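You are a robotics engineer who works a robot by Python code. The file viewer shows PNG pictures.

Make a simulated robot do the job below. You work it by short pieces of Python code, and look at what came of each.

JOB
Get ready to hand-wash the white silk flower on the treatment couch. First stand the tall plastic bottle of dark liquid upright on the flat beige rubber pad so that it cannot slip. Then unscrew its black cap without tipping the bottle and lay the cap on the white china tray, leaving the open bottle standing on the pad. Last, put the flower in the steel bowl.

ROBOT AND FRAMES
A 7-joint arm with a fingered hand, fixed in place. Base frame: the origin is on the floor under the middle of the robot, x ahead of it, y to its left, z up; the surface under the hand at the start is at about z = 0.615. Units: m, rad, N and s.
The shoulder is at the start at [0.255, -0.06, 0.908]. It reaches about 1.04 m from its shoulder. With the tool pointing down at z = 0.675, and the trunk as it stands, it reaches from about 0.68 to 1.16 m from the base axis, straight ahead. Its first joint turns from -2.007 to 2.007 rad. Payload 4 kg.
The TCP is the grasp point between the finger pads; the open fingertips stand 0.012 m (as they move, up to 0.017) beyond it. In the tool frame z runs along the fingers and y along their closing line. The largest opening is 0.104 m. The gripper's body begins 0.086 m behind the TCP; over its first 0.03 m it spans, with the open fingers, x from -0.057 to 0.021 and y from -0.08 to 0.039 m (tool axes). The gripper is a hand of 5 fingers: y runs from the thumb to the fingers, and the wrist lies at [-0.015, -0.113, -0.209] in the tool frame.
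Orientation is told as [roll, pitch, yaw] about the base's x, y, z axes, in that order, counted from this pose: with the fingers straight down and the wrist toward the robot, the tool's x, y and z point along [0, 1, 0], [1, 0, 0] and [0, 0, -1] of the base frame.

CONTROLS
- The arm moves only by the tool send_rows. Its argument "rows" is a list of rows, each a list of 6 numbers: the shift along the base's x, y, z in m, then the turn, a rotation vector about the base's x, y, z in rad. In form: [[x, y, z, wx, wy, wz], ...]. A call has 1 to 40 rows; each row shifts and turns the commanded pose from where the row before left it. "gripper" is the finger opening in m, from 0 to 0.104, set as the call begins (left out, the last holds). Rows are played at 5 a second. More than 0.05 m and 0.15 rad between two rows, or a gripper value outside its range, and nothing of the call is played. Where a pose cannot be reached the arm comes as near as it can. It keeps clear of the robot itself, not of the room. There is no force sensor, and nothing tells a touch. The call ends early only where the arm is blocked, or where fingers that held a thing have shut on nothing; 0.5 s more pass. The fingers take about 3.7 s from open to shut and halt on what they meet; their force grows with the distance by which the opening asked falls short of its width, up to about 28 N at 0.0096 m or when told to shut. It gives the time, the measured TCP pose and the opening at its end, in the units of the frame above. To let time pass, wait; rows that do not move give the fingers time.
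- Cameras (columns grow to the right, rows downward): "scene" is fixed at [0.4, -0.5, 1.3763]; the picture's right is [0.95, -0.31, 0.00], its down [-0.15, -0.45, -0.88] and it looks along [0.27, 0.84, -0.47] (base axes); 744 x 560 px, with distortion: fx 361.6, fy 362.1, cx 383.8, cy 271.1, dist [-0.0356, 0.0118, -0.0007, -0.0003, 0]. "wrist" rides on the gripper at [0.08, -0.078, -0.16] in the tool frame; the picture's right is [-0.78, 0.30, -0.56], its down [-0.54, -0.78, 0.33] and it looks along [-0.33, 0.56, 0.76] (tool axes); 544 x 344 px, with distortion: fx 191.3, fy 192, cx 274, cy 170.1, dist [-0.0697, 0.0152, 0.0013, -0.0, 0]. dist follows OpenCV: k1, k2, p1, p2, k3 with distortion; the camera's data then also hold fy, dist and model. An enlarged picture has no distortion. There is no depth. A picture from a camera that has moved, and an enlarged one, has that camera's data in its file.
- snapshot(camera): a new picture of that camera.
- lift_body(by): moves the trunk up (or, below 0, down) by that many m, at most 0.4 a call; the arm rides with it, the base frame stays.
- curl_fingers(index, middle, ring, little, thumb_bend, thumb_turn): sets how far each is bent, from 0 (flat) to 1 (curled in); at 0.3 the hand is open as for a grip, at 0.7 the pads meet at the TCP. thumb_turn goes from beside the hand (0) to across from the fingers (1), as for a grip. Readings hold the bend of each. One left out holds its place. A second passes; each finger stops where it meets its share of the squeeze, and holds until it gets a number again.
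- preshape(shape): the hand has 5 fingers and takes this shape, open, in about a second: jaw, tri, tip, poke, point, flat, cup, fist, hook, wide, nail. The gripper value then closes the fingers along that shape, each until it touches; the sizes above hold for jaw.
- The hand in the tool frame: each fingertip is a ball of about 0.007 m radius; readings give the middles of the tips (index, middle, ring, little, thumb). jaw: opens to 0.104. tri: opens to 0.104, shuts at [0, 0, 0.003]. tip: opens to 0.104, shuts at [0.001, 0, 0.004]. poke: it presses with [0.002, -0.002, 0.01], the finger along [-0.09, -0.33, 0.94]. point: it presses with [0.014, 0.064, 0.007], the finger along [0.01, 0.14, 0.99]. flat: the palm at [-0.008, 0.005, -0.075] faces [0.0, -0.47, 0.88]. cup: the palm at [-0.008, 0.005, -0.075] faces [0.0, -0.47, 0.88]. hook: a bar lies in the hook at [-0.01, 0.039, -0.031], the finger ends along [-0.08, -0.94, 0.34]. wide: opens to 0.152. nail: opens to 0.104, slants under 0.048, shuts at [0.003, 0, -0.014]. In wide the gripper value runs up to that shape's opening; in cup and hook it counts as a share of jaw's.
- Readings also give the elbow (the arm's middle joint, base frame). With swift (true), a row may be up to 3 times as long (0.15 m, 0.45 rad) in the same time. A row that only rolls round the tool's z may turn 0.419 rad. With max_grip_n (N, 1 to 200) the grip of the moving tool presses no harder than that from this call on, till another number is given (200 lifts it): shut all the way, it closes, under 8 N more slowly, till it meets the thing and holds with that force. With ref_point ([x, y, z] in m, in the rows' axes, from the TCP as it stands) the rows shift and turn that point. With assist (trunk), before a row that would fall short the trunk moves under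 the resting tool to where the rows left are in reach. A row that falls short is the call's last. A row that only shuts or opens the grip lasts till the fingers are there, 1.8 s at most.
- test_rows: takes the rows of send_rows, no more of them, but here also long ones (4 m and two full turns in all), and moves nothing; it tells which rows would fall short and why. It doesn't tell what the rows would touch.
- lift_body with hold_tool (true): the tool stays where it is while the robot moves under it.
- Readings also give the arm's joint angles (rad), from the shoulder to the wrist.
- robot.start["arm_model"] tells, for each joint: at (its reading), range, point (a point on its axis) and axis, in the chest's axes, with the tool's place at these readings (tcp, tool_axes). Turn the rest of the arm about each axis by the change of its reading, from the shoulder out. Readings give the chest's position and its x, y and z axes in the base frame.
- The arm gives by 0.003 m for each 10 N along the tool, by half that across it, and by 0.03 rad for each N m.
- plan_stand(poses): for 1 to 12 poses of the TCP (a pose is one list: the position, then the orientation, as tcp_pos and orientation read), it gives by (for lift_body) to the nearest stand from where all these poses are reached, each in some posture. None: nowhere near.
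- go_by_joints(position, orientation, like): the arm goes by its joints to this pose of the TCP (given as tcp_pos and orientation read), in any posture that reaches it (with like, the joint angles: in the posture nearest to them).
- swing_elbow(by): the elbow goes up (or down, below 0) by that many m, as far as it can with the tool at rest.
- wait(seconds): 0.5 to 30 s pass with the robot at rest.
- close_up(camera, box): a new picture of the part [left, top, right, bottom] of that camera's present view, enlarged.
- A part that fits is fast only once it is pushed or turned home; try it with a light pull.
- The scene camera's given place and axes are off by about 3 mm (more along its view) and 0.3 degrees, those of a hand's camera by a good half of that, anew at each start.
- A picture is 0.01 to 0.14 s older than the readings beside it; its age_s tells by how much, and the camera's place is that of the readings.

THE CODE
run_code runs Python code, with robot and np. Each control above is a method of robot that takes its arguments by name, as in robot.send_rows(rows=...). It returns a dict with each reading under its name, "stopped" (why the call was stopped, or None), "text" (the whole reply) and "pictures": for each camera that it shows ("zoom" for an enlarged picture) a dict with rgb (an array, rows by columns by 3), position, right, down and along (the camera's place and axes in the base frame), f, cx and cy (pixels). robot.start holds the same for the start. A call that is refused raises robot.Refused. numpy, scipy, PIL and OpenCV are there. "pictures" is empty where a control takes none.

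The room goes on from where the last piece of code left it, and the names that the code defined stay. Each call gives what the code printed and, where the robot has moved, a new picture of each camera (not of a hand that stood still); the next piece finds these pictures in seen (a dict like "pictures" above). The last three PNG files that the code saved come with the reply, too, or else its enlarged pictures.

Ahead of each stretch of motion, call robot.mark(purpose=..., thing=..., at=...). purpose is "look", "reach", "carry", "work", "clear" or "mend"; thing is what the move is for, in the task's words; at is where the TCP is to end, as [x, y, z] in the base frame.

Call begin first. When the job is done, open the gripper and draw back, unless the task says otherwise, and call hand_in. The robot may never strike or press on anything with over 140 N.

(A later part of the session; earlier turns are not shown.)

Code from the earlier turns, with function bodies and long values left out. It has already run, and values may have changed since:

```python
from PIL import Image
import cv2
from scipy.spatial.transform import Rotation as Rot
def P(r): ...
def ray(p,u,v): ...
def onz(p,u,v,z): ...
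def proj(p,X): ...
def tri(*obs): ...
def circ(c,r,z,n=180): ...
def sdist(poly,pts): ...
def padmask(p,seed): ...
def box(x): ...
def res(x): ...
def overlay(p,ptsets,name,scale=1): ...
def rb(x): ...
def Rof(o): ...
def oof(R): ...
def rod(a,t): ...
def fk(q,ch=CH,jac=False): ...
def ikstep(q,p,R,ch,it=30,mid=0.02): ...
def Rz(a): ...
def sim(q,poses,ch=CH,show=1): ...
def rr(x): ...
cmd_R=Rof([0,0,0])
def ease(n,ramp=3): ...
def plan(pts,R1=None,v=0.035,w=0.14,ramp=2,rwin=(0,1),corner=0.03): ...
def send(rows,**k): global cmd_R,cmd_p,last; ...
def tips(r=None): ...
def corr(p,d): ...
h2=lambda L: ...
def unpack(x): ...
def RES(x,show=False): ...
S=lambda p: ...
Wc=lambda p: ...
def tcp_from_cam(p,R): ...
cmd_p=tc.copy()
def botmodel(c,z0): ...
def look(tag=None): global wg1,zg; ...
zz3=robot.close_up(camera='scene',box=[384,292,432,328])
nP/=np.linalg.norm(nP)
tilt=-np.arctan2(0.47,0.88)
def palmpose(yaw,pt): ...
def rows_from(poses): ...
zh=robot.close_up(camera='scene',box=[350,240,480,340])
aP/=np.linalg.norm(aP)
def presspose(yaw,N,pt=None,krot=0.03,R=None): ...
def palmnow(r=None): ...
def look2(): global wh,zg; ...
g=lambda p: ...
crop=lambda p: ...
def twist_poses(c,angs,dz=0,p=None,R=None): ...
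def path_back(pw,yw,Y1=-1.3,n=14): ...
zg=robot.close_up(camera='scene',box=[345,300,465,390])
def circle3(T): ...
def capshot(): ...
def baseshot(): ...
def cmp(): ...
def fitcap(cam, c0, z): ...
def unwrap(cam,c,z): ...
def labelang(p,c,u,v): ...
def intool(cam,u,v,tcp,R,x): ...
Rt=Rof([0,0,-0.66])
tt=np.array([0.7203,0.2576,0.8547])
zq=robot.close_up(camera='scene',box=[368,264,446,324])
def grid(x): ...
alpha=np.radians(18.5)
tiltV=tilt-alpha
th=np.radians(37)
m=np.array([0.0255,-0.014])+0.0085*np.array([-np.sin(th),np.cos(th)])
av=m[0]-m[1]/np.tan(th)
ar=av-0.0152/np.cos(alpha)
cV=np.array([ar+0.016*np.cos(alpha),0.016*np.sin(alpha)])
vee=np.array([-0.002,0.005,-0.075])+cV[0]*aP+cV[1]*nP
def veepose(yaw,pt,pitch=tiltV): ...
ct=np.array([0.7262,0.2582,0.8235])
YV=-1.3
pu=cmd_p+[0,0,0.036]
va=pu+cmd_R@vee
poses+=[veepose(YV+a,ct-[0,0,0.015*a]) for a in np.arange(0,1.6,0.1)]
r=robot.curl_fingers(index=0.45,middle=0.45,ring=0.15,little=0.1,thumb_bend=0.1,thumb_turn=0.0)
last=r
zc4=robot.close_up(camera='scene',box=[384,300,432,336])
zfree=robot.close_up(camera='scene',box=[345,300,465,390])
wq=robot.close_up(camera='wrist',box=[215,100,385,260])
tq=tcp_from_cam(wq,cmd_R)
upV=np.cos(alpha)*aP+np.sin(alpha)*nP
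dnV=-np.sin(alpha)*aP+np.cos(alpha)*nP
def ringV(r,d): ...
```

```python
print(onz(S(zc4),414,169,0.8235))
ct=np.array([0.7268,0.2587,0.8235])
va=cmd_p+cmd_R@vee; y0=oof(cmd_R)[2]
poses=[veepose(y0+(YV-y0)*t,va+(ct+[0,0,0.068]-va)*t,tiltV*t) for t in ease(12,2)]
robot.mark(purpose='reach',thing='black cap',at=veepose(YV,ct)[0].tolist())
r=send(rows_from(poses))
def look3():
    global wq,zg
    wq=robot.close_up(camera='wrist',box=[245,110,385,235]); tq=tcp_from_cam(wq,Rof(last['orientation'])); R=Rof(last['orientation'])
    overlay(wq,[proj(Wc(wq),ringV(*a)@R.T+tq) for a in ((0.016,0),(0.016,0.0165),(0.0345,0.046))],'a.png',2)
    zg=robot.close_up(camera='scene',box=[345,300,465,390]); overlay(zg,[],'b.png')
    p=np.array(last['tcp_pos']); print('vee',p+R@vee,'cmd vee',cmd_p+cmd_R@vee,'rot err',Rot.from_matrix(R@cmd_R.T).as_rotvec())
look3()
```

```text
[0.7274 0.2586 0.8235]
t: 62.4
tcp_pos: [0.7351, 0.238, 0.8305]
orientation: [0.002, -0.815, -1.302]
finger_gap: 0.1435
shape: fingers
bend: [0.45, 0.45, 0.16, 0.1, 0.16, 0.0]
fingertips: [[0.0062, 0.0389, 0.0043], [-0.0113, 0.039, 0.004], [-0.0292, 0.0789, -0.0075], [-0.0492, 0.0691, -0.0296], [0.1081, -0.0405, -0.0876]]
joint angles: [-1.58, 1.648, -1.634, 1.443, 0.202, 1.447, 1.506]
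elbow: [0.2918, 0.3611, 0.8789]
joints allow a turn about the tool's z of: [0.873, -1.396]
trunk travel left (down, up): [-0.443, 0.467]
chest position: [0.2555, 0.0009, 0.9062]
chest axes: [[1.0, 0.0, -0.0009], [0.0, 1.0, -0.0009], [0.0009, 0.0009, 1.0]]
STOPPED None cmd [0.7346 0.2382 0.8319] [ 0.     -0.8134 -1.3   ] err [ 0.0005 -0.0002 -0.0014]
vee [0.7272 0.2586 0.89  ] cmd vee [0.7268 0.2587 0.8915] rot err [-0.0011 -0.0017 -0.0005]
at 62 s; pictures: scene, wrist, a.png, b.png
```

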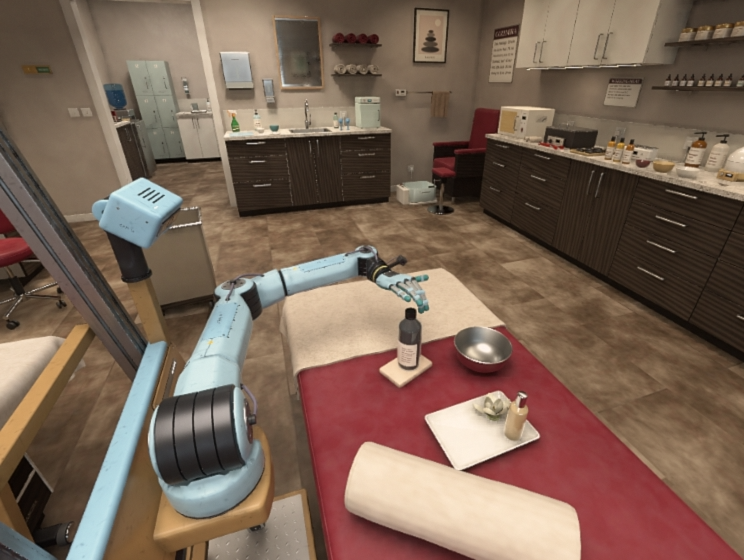

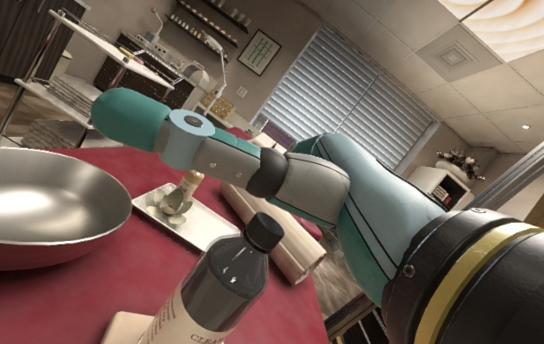

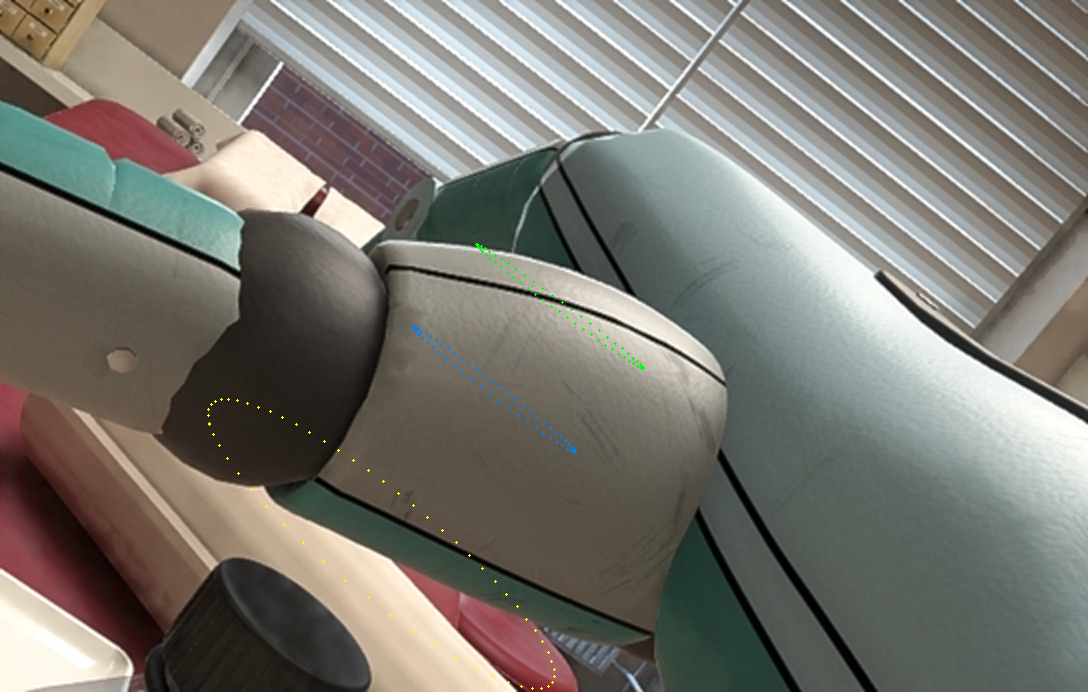

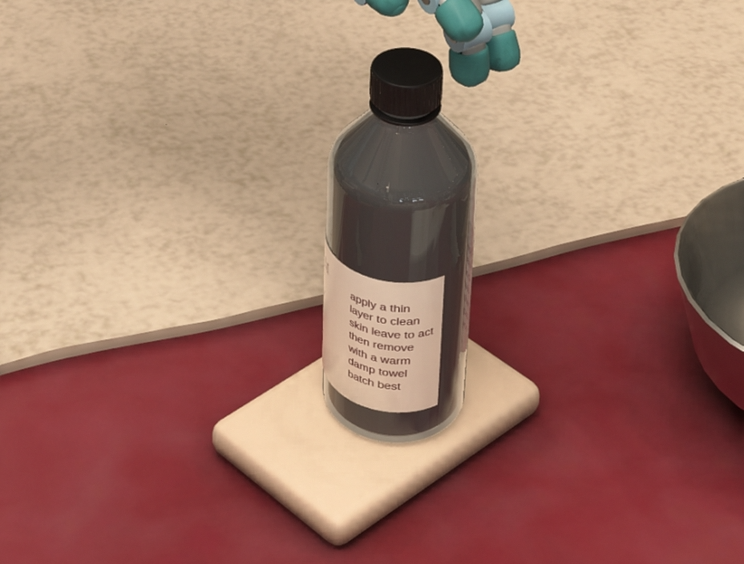

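```python
pA=veepose(YV,ct+[0,0,0.004])[0]
rows=plan([pA],v=0.016,ramp=2).tolist()+[[0,0,-0.003,0,0,0],[0,0,-0.003,0,0,0]]
r=send(rows); look3()
def ghost(): Image.fromarray(np.dstack([P(zg)['rgb'][...,1],P(zfree)['rgb'][...,1],P(zfree)['rgb'][...,1]])).save('c.png')
ghost()
```

```text
t: 64.8
tcp_pos: [0.7361, 0.2386, 0.7661]
orientation: [0.008, -0.814, -1.308]
finger_gap: 0.144
shape: fingers
bend: [0.46, 0.45, 0.15, 0.08, 0.13, 0.0]
fingertips: [[0.0062, 0.0389, 0.0043], [-0.0113, 0.039, 0.004], [-0.0298, 0.0813, -0.0089], [-0.0495, 0.0712, -0.0301], [0.108, -0.0421, -0.0862]]
joint angles: [-1.573, 1.735, -1.581, 1.421, 0.276, 1.452, 1.576]
elbow: [0.2914, 0.3622, 0.8406]
joints allow a turn about the tool's z of: [1.222, -5.236]
trunk travel left (down, up): [-0.443, 0.467]
chest position: [0.2565, -0.0005, 0.9087]
chest axes: [[1.0, 0.0, -0.0005], [0.0, 1.0, -0.0007], [0.0005, 0.0007, 1.0]]
STOPPED None cmd [0.7346 0.2382 0.7619] [ 0.     -0.8134 -1.3   ] err [0.0015 0.0004 0.0042]
vee [0.728  0.2591 0.8257] cmd vee [0.7268 0.2587 0.8215] rot err [ 0.0009 -0.0054 -0.0022]
at 65 s; pictures: scene, wrist, a.png, b.png, c.png
```

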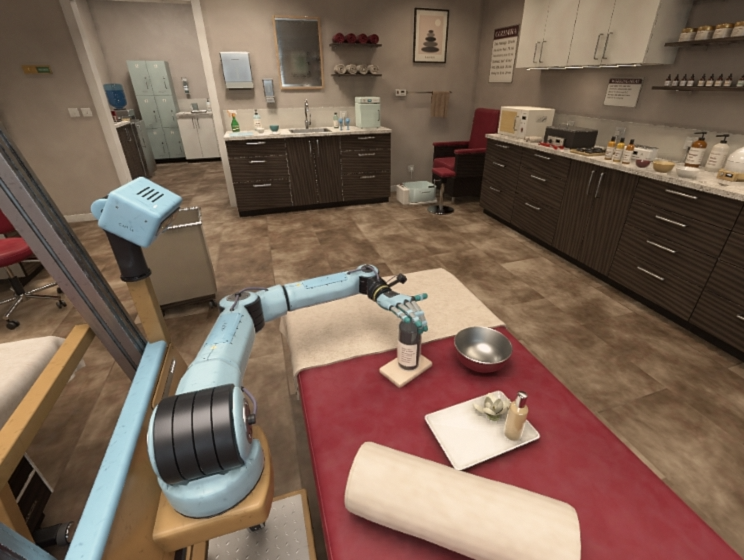

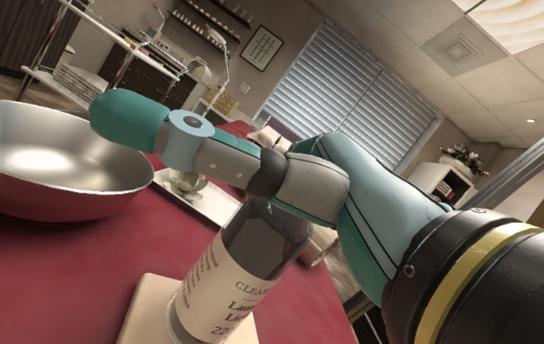

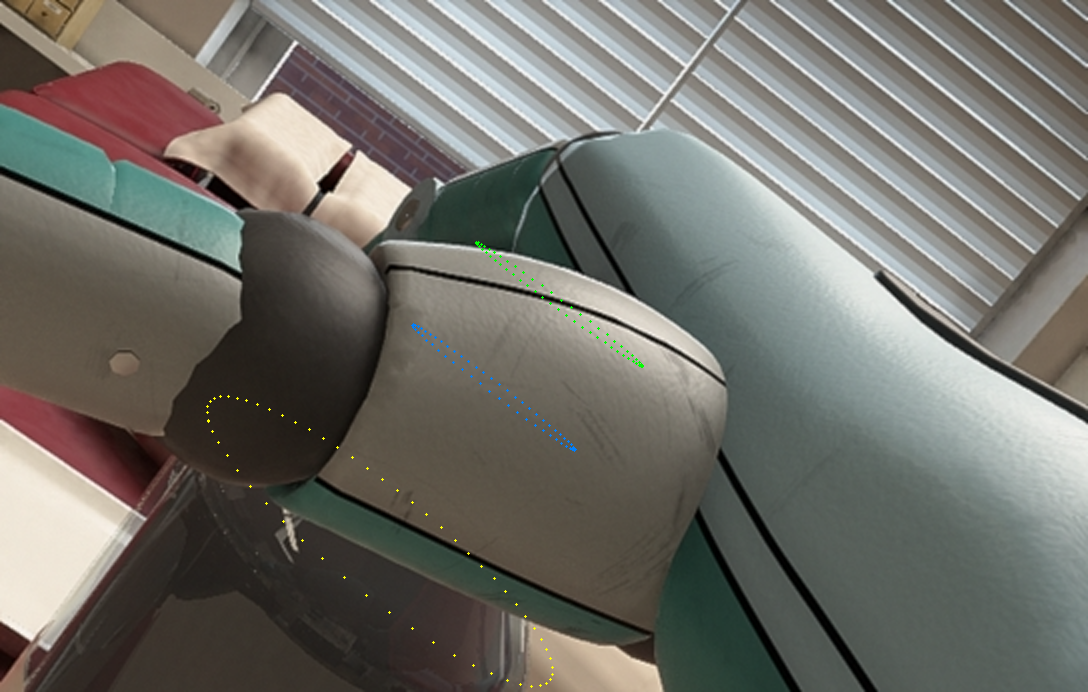

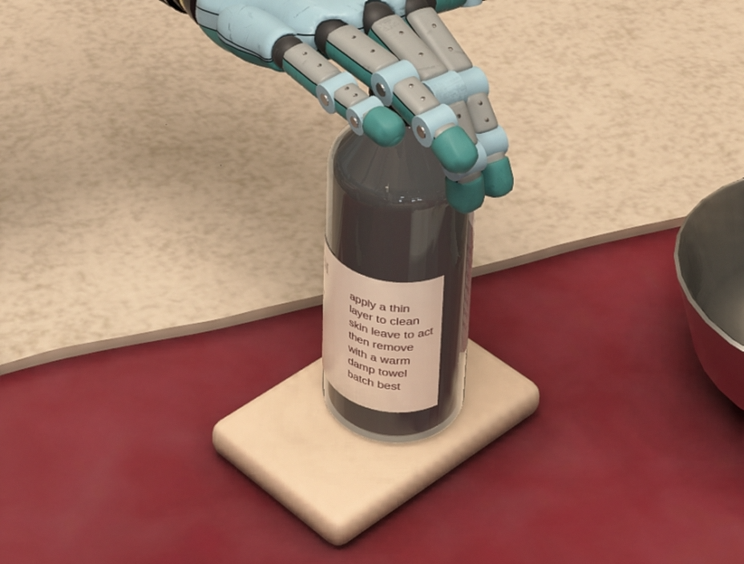

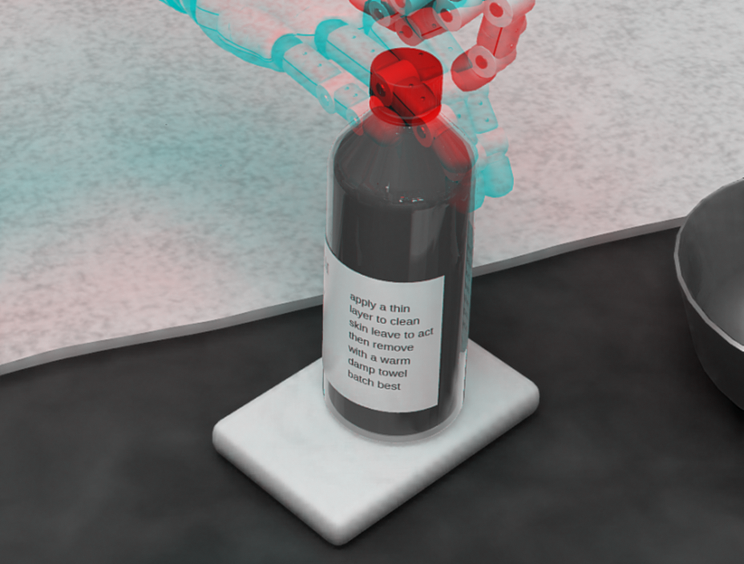

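```python
zv=robot.close_up(camera='scene',box=[384,300,432,336])
R=Rof(last['orientation']); p=np.array(last['tcp_pos'])
Image.fromarray(g(zv)).save('a.png')
overlay(zv,[proj(S(zv),circ([0.7274,0.2586],0.016,0.8235,60))],'b.png')
wv=robot.close_up(camera='wrist',box=[230,175,360,265]); Image.fromarray(cv2.resize(g(wv),None,fx=2,fy=2,interpolation=cv2.INTER_CUBIC)).save('c.png')
wk0=robot.close_up(camera='wrist',box=[280,128,330,160])
```

```text
at 65 s; pictures: a.png, b.png, c.png
```

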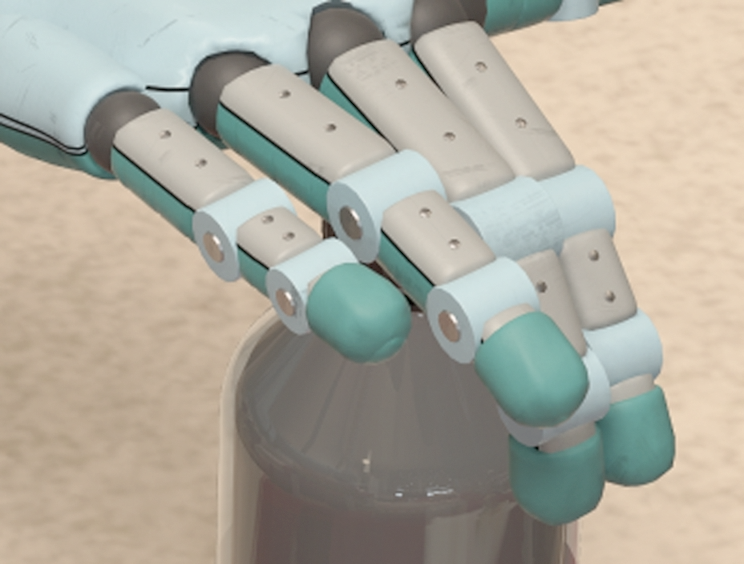

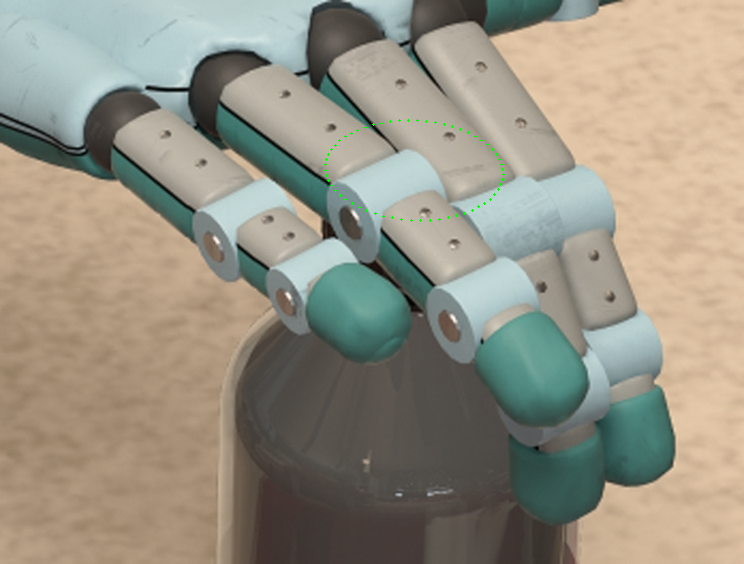

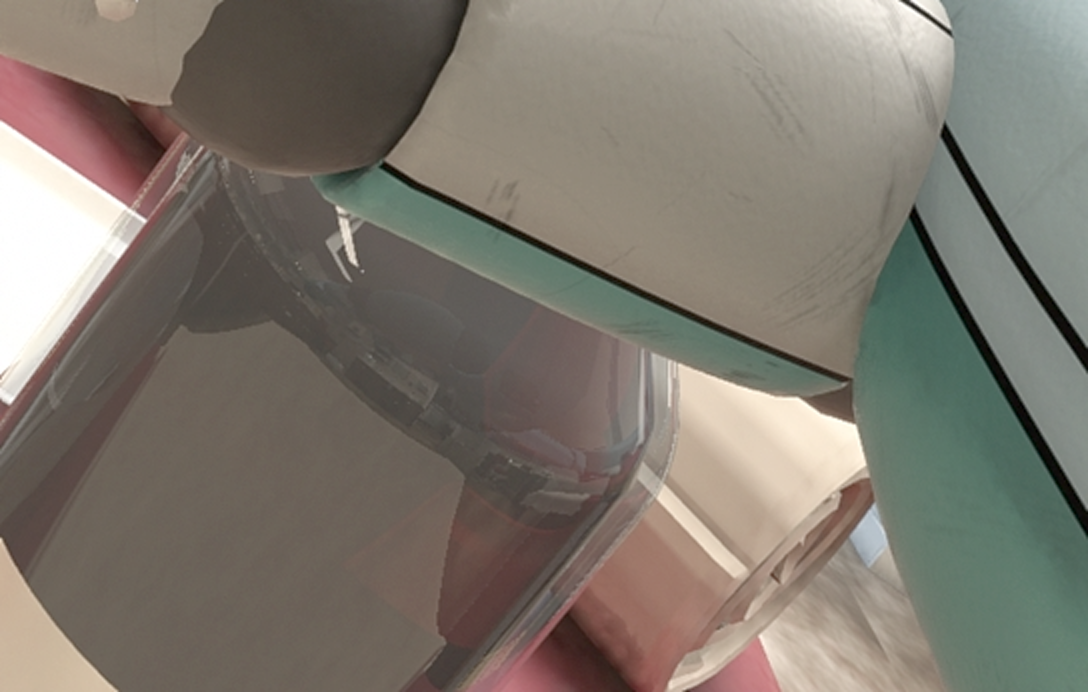

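```python
robot.mark(purpose='work',thing='black cap',at=cmd_p.tolist())
r=robot.curl_fingers(index=0.35,middle=0.35); last=r; print(r['text']); look3(); ghost()
print(tcp_from_cam(wv,R),tcp_from_cam(wq,Rof(last['orientation'])))
```

```text
t: 66.3
tcp_pos: [0.7361, 0.2385, 0.766]
orientation: [0.009, -0.807, -1.31]
finger_gap: 0.1519
shape: fingers
bend: [0.34, 0.35, 0.15, 0.08, 0.12, 0.0]
fingertips: [[0.0072, 0.0554, 0.0036], [-0.0104, 0.0514, 0.0034], [-0.0298, 0.0813, -0.0089], [-0.0495, 0.0712, -0.0301], [0.108, -0.0421, -0.0862]]
joint angles: [-1.573, 1.731, -1.581, 1.422, 0.278, 1.452, 1.576]
elbow: [0.2945, 0.3573, 0.8424]
trunk travel left (down, up): [-0.443, 0.467]
chest position: [0.2565, -0.0005, 0.9086]
chest axes: [[1.0, 0.0, -0.0006], [0.0, 1.0, -0.0007], [0.0006, 0.0007, 1.0]]
vee [0.7281 0.2586 0.8257] cmd vee [0.7268 0.2587 0.8215] rot err [ 0.0078 -0.0043 -0.0035]
[0.7362 0.2375 0.7663] [0.7356 0.238  0.7673]
at 66 s; pictures: scene, wrist, a.png, b.png, c.png
```

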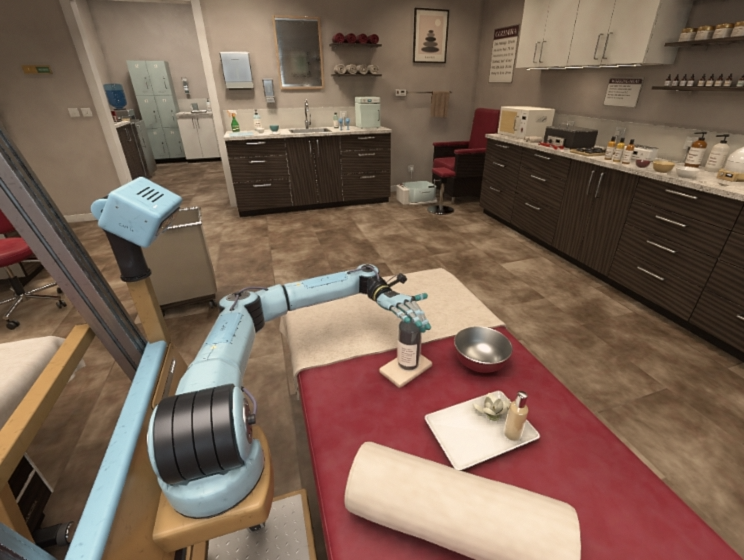

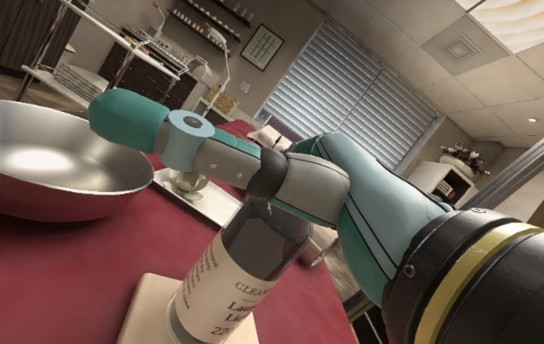

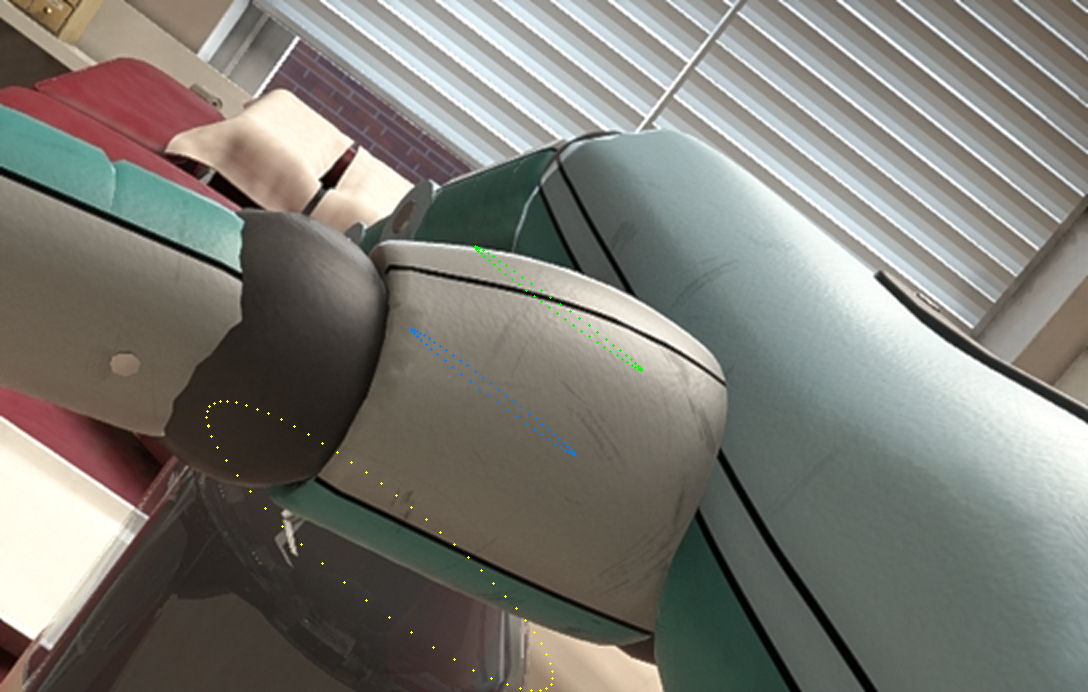

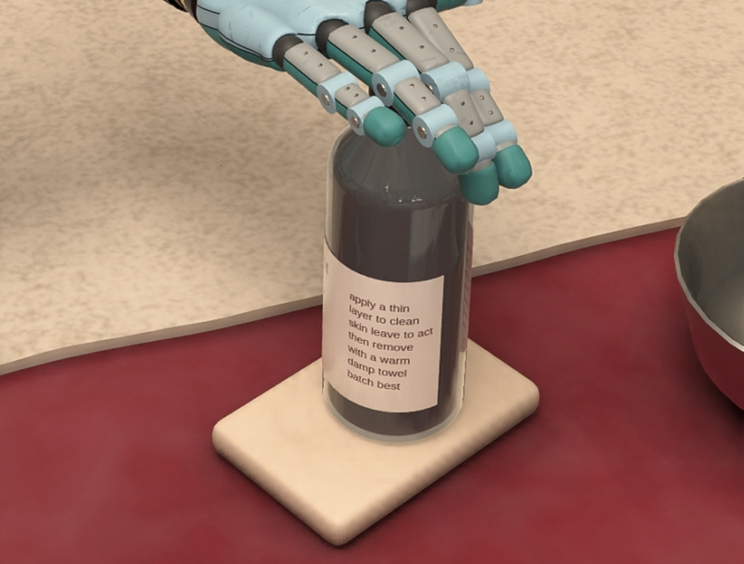

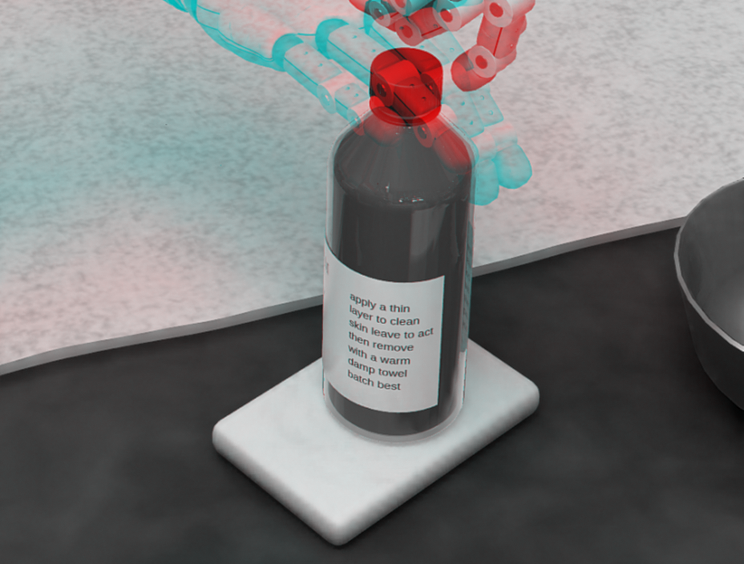

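```python
r=robot.curl_fingers(index=0.48,middle=0.48); last=r; print(r['text'])
zA=baseshot()
ang=np.cumsum([0.015,0.03,0.04,0.04,0.04,0.04,0.04,0.04,0.03,0.015]); dz=-np.array([1.5,3,4.5,6,7,8,8,8,8,8])*1e-3
cax=np.array([0.7268,0.2586])
r=send(rows_from(twist_poses(cax,ang,dz))); look3()
zB=baseshot(); Image.fromarray(np.hstack([g(zA)[:,130:630],g(zB)[:,130:630]])).save('c.png')
```

```text
t: 67.2
tcp_pos: [0.7348, 0.2377, 0.7658]
orientation: [0.007, -0.811, -1.308]
finger_gap: 0.15
shape: fingers
bend: [0.37, 0.48, 0.15, 0.08, 0.11, 0.0]
fingertips: [[0.0061, 0.0497, 0.0045], [-0.0113, 0.036, 0.0046], [-0.0298, 0.0813, -0.0089], [-0.0495, 0.0712, -0.0301], [0.1083, -0.0414, -0.0877]]
joint angles: [-1.573, 1.735, -1.581, 1.421, 0.276, 1.452, 1.576]
elbow: [0.2923, 0.3585, 0.8403]
trunk travel left (down, up): [-0.443, 0.467]
chest position: [0.2565, -0.0004, 0.9086]
chest axes: [[1.0, 0.0, -0.0006], [0.0, 1.0, -0.0007], [0.0006, 0.0007, 1.0]]
t: 69.5
tcp_pos: [0.7401, 0.2399, 0.764]
orientation: [0.01, -0.802, -0.991]
finger_gap: 0.1524
shape: fingers
bend: [0.35, 0.48, 0.15, 0.08, 0.11, 0.0]
fingertips: [[0.0052, 0.0543, 0.0027], [-0.0113, 0.036, 0.0046], [-0.0298, 0.0813, -0.0089], [-0.0495, 0.0712, -0.0301], [0.108, -0.0426, -0.0884]]
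joint angles: [-1.731, 1.745, -1.553, 1.663, 0.312, 1.052, 1.513]
elbow: [0.2265, 0.3567, 0.8352]
joints allow a turn about the tool's z of: [1.92, 0.0]
trunk travel left (down, up): [-0.443, 0.467]
chest position: [0.2561, -0.0008, 0.9087]
chest axes: [[1.0, 0.0, -0.0001], [0.0, 1.0, -0.0004], [0.0001, 0.0004, 1.0]]
STOPPED None cmd [0.7408 0.2418 0.7539] [ 0.     -0.8134 -0.97  ] err [-0.0007 -0.0019  0.0101]
vee [0.7264 0.2562 0.8238] cmd vee [0.7268 0.2587 0.8135] rot err [ 0.0133  0.0006 -0.0138]
at 70 s; pictures: scene, wrist, a.png, b.png, c.png
```

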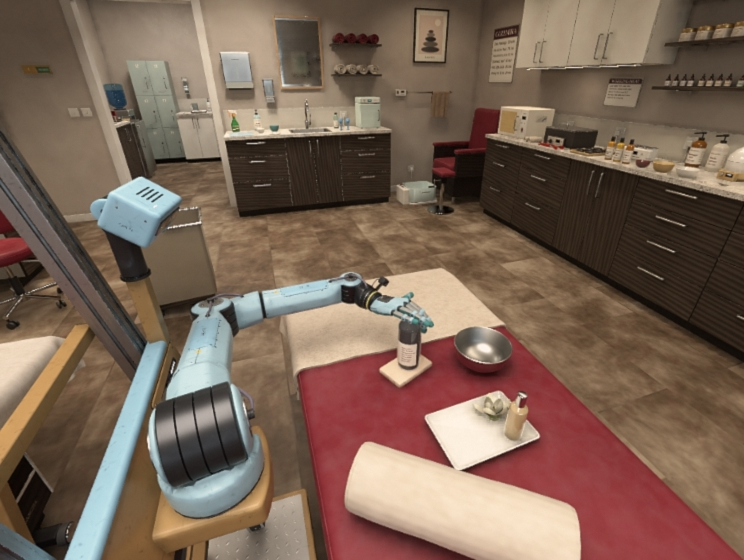

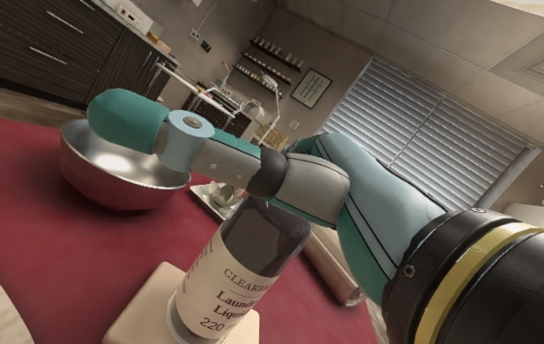

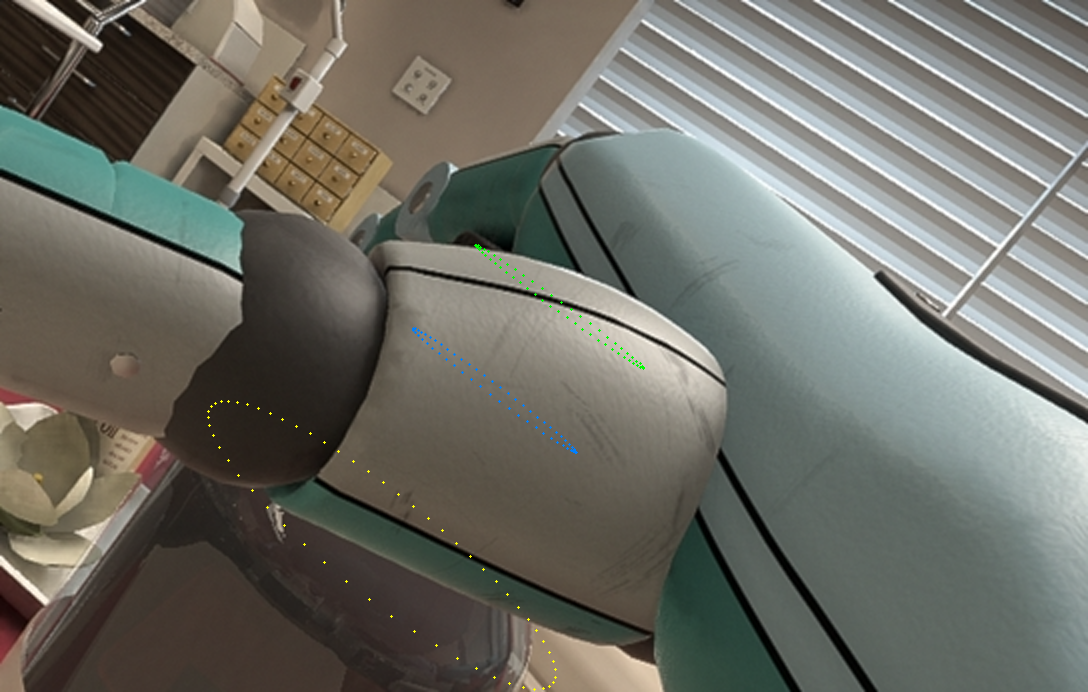

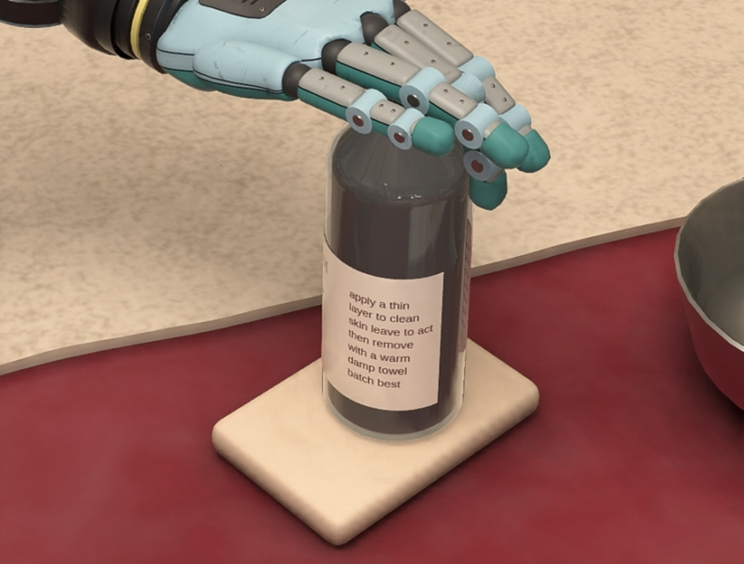

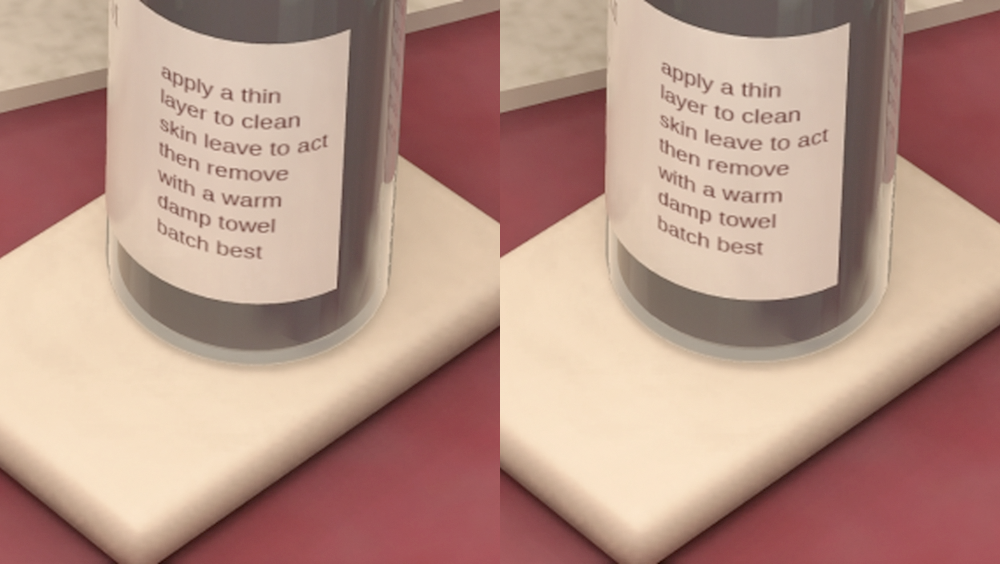

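```python
def sliver(): return robot.close_up(camera='wrist',box=[285,135,325,165])
wkA=sliver(); Image.fromarray(cv2.resize(((P(wkA)['rgb']/255.)**0.55*255).astype(np.uint8),None,fx=2,fy=2,interpolation=cv2.INTER_CUBIC)).save('a.png')
zv2=robot.close_up(camera='scene',box=[384,300,432,336])
Image.fromarray(np.hstack([g(zc4)[:,180:680],g(zv2)[:,180:680]])).save('b.png'); ghost()
```

```text
at 70 s; pictures: a.png, b.png, c.png
```

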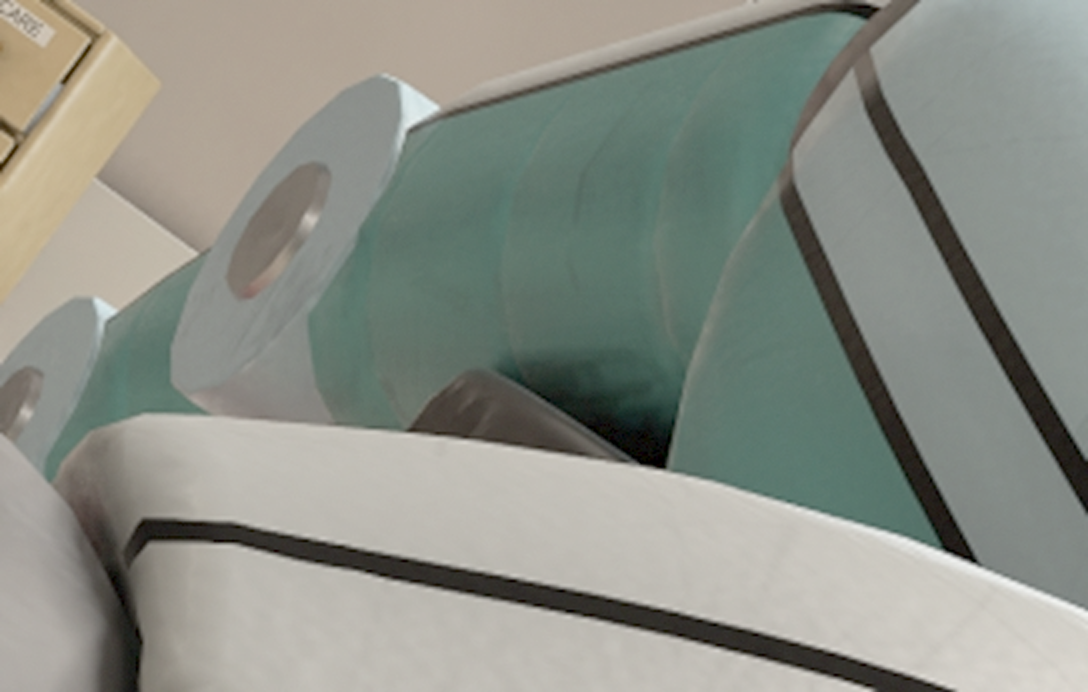

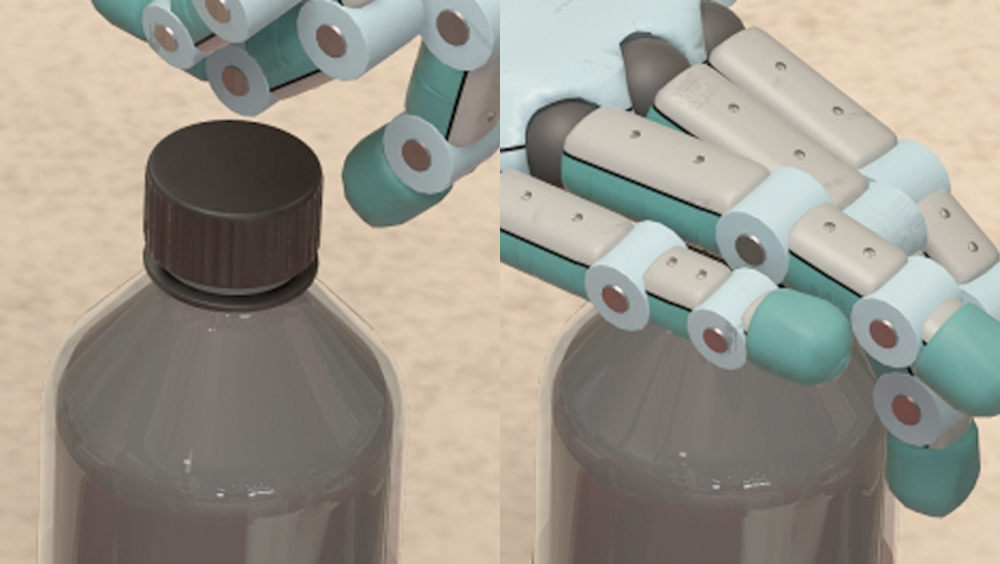

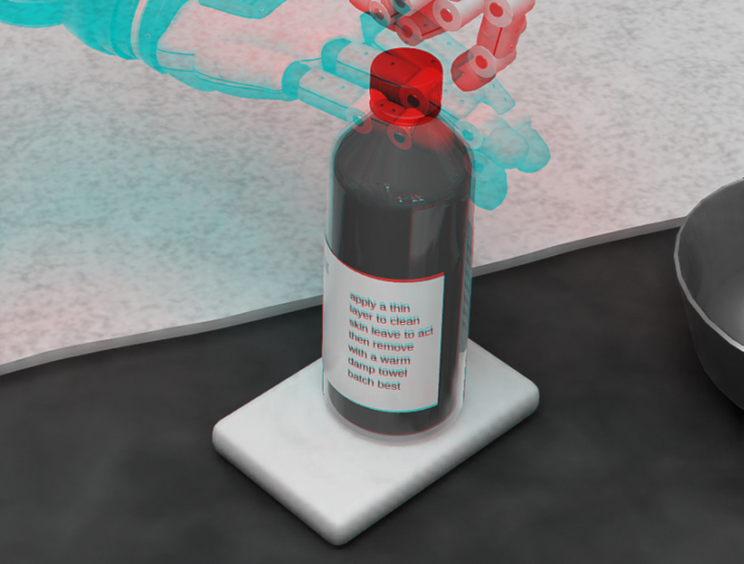

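```python
zA=zB
ang=np.cumsum([0.02,0.04,0.05,0.05,0.05,0.026])
poses=[(p+np.array([0.0005,-0.0015,0])*min(1,(i+1)/3),R) for i,(p,R) in enumerate(twist_poses([0.7271,0.2605],ang,0))]
r=send(rows_from(poses)); look3()
zB=baseshot(); Image.fromarray(np.hstack([g(zA)[:,130:630],g(zB)[:,130:630]])).save('c.png')
wkB=sliver()
def sl_(w): 
    a=P(w)['rgb'][150:250,170:350].astype(float); return cv2.resize(np.clip((a/np.percentile(a,45))**0.8*150,0,255).astype(np.uint8),None,fx=4,fy=4,interpolation=cv2.INTER_CUBIC)
Image.fromarray(np.vstack([sl_(wkA),sl_(wkB)])).save('a.png')
```

```text
t: 72.3
tcp_pos: [0.7445, 0.2428, 0.7638]
orientation: [0.017, -0.806, -0.759]
finger_gap: 0.1527
shape: fingers
bend: [0.35, 0.48, 0.15, 0.08, 0.1, 0.0]
fingertips: [[0.0052, 0.0543, 0.0027], [-0.0113, 0.036, 0.0046], [-0.0298, 0.0813, -0.0089], [-0.0495, 0.0712, -0.0301], [0.108, -0.0426, -0.0884]]
joint angles: [-1.801, 1.552, -1.358, 1.843, -0.024, 0.696, 1.766]
elbow: [0.1949, 0.3624, 0.9029]
joints allow a turn about the tool's z of: [2.269, -0.698]
trunk travel left (down, up): [-0.443, 0.467]
chest position: [0.2552, -0.0001, 0.9056]
chest axes: [[1.0, 0.0, 0.0], [0.0, 1.0, -0.0003], [0.0, 0.0003, 1.0]]
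STOPPED None cmd [0.7453 0.244  0.7539] [-0.     -0.8134 -0.734 ] err [-0.0008 -0.0012  0.0099]
vee [0.7269 0.2554 0.8235] cmd vee [0.7277 0.2572 0.8135] rot err [ 0.0137 -0.0025 -0.0127]
at 72 s; pictures: scene, wrist, b.png, c.png, a.png
```

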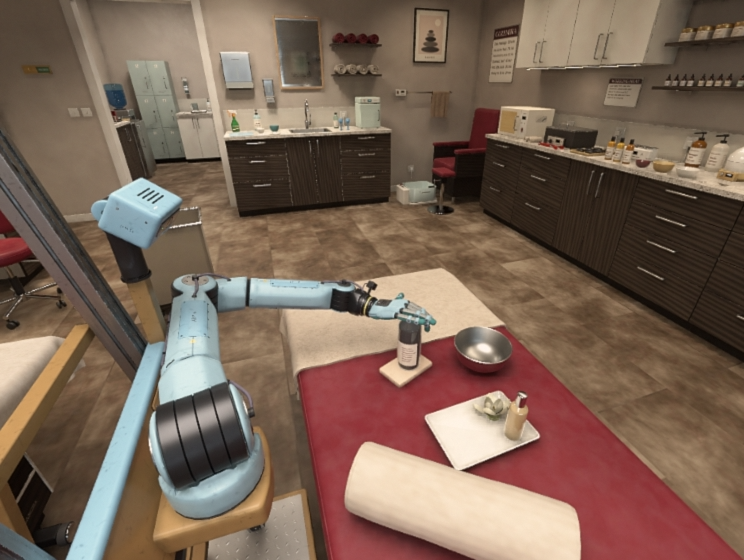

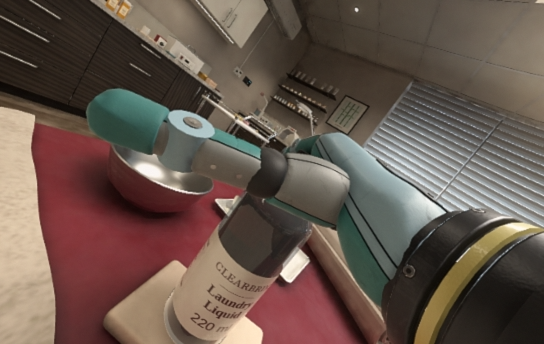

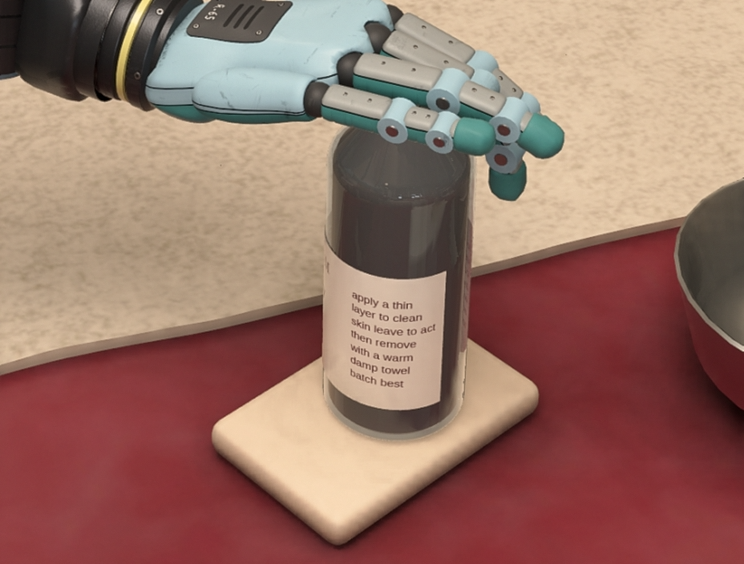

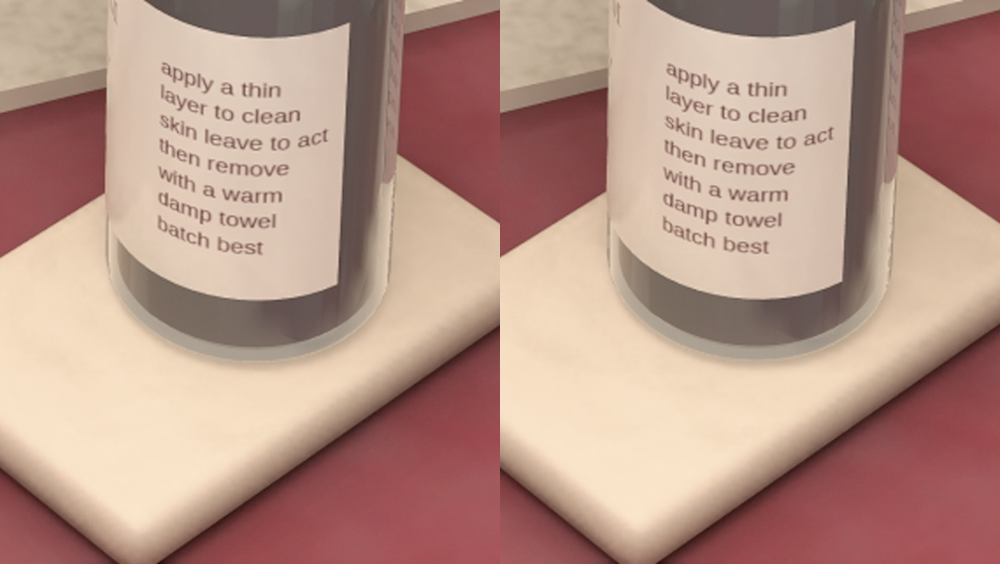

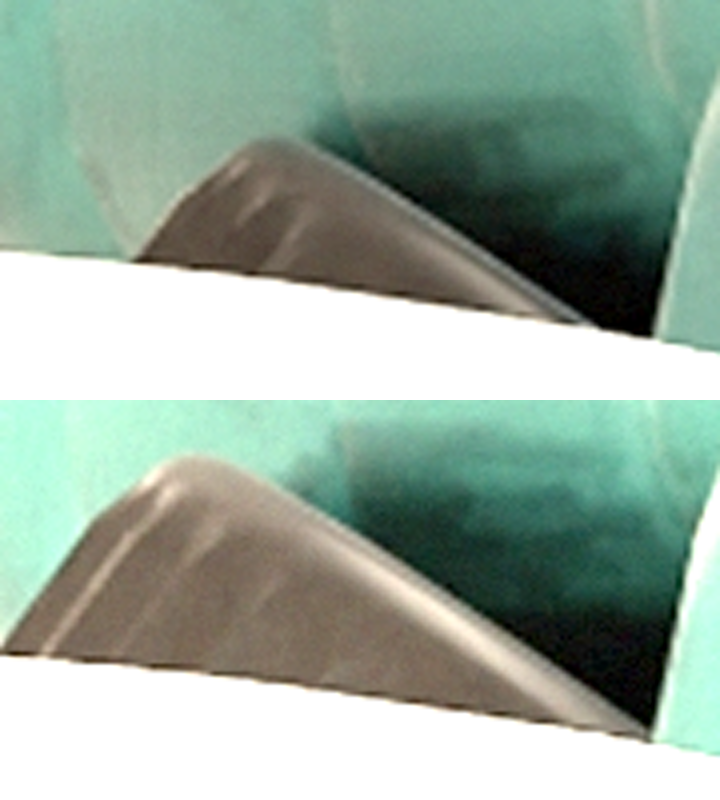

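```python
yaw=oof(cmd_R)[2]; f_=np.array([np.cos(yaw),np.sin(yaw),0]); l_=np.array([-np.sin(yaw),np.cos(yaw),0])
piv=cmd_p+cmd_R@vee+0.010*f_
poses=[]
for t in (0.25,0.55,0.85,1):
    Rr=Rot.from_rotvec(-0.07*t*l_).as_matrix(); poses.append((piv+Rr@(cmd_p-piv)+t*np.array([0,-0.002,-0.005]),Rr@cmd_R))
r=send(rows_from(poses)); look3()
zA=zB; zB=baseshot(); Image.fromarray(np.hstack([g(zA)[:,130:630],g(zB)[:,130:630]])).save('c.png')
zv2=robot.close_up(camera='scene',box=[384,300,432,336])
Image.fromarray(np.hstack([g(zc4)[:,180:680],g(zv2)[:,180:680]])).save('b.png')
wkA=wkB; wkB=sliver(); Image.fromarray(np.vstack([g(wkA),g(wkB)])).save('a.png')
```

```text
t: 73.5
tcp_pos: [0.7461, 0.2402, 0.7657]
orientation: [0.03, -0.829, -0.771]
finger_gap: 0.1502
shape: fingers
bend: [0.37, 0.48, 0.15, 0.08, 0.1, 0.0]
fingertips: [[0.0051, 0.0493, 0.0036], [-0.0113, 0.036, 0.0046], [-0.0298, 0.0813, -0.0089], [-0.0495, 0.0712, -0.0301], [0.108, -0.0426, -0.0884]]
joint angles: [-1.796, 1.539, -1.339, 1.845, -0.096, 0.702, 1.84]
elbow: [0.1997, 0.3611, 0.9103]
joints allow a turn about the tool's z of: [2.269, 0.0]
trunk travel left (down, up): [-0.441, 0.469]
chest position: [0.2556, 0.0002, 0.9058]
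chest axes: [[1.0, 0.0, -0.0005], [0.0, 1.0, -0.0006], [0.0005, 0.0006, 1.0]]
stopped in row 4: the arm was blocked (arm near the robot's body); the commanded pose is now the measured one
STOPPED stopped in row 4: the arm was blocked (arm near the robot's body); the commanded pose is now the measured one cmd [0.7483 0.2392 0.7499] [-0.     -0.8834 -0.734 ] err [-0.0022  0.001   0.0158]
vee [0.7272 0.2534 0.8249] cmd vee [0.7277 0.2552 0.8078] rot err [ 0.0516  0.0263 -0.0143]
at 74 s; pictures: scene, wrist, c.png, b.png, a.png
```

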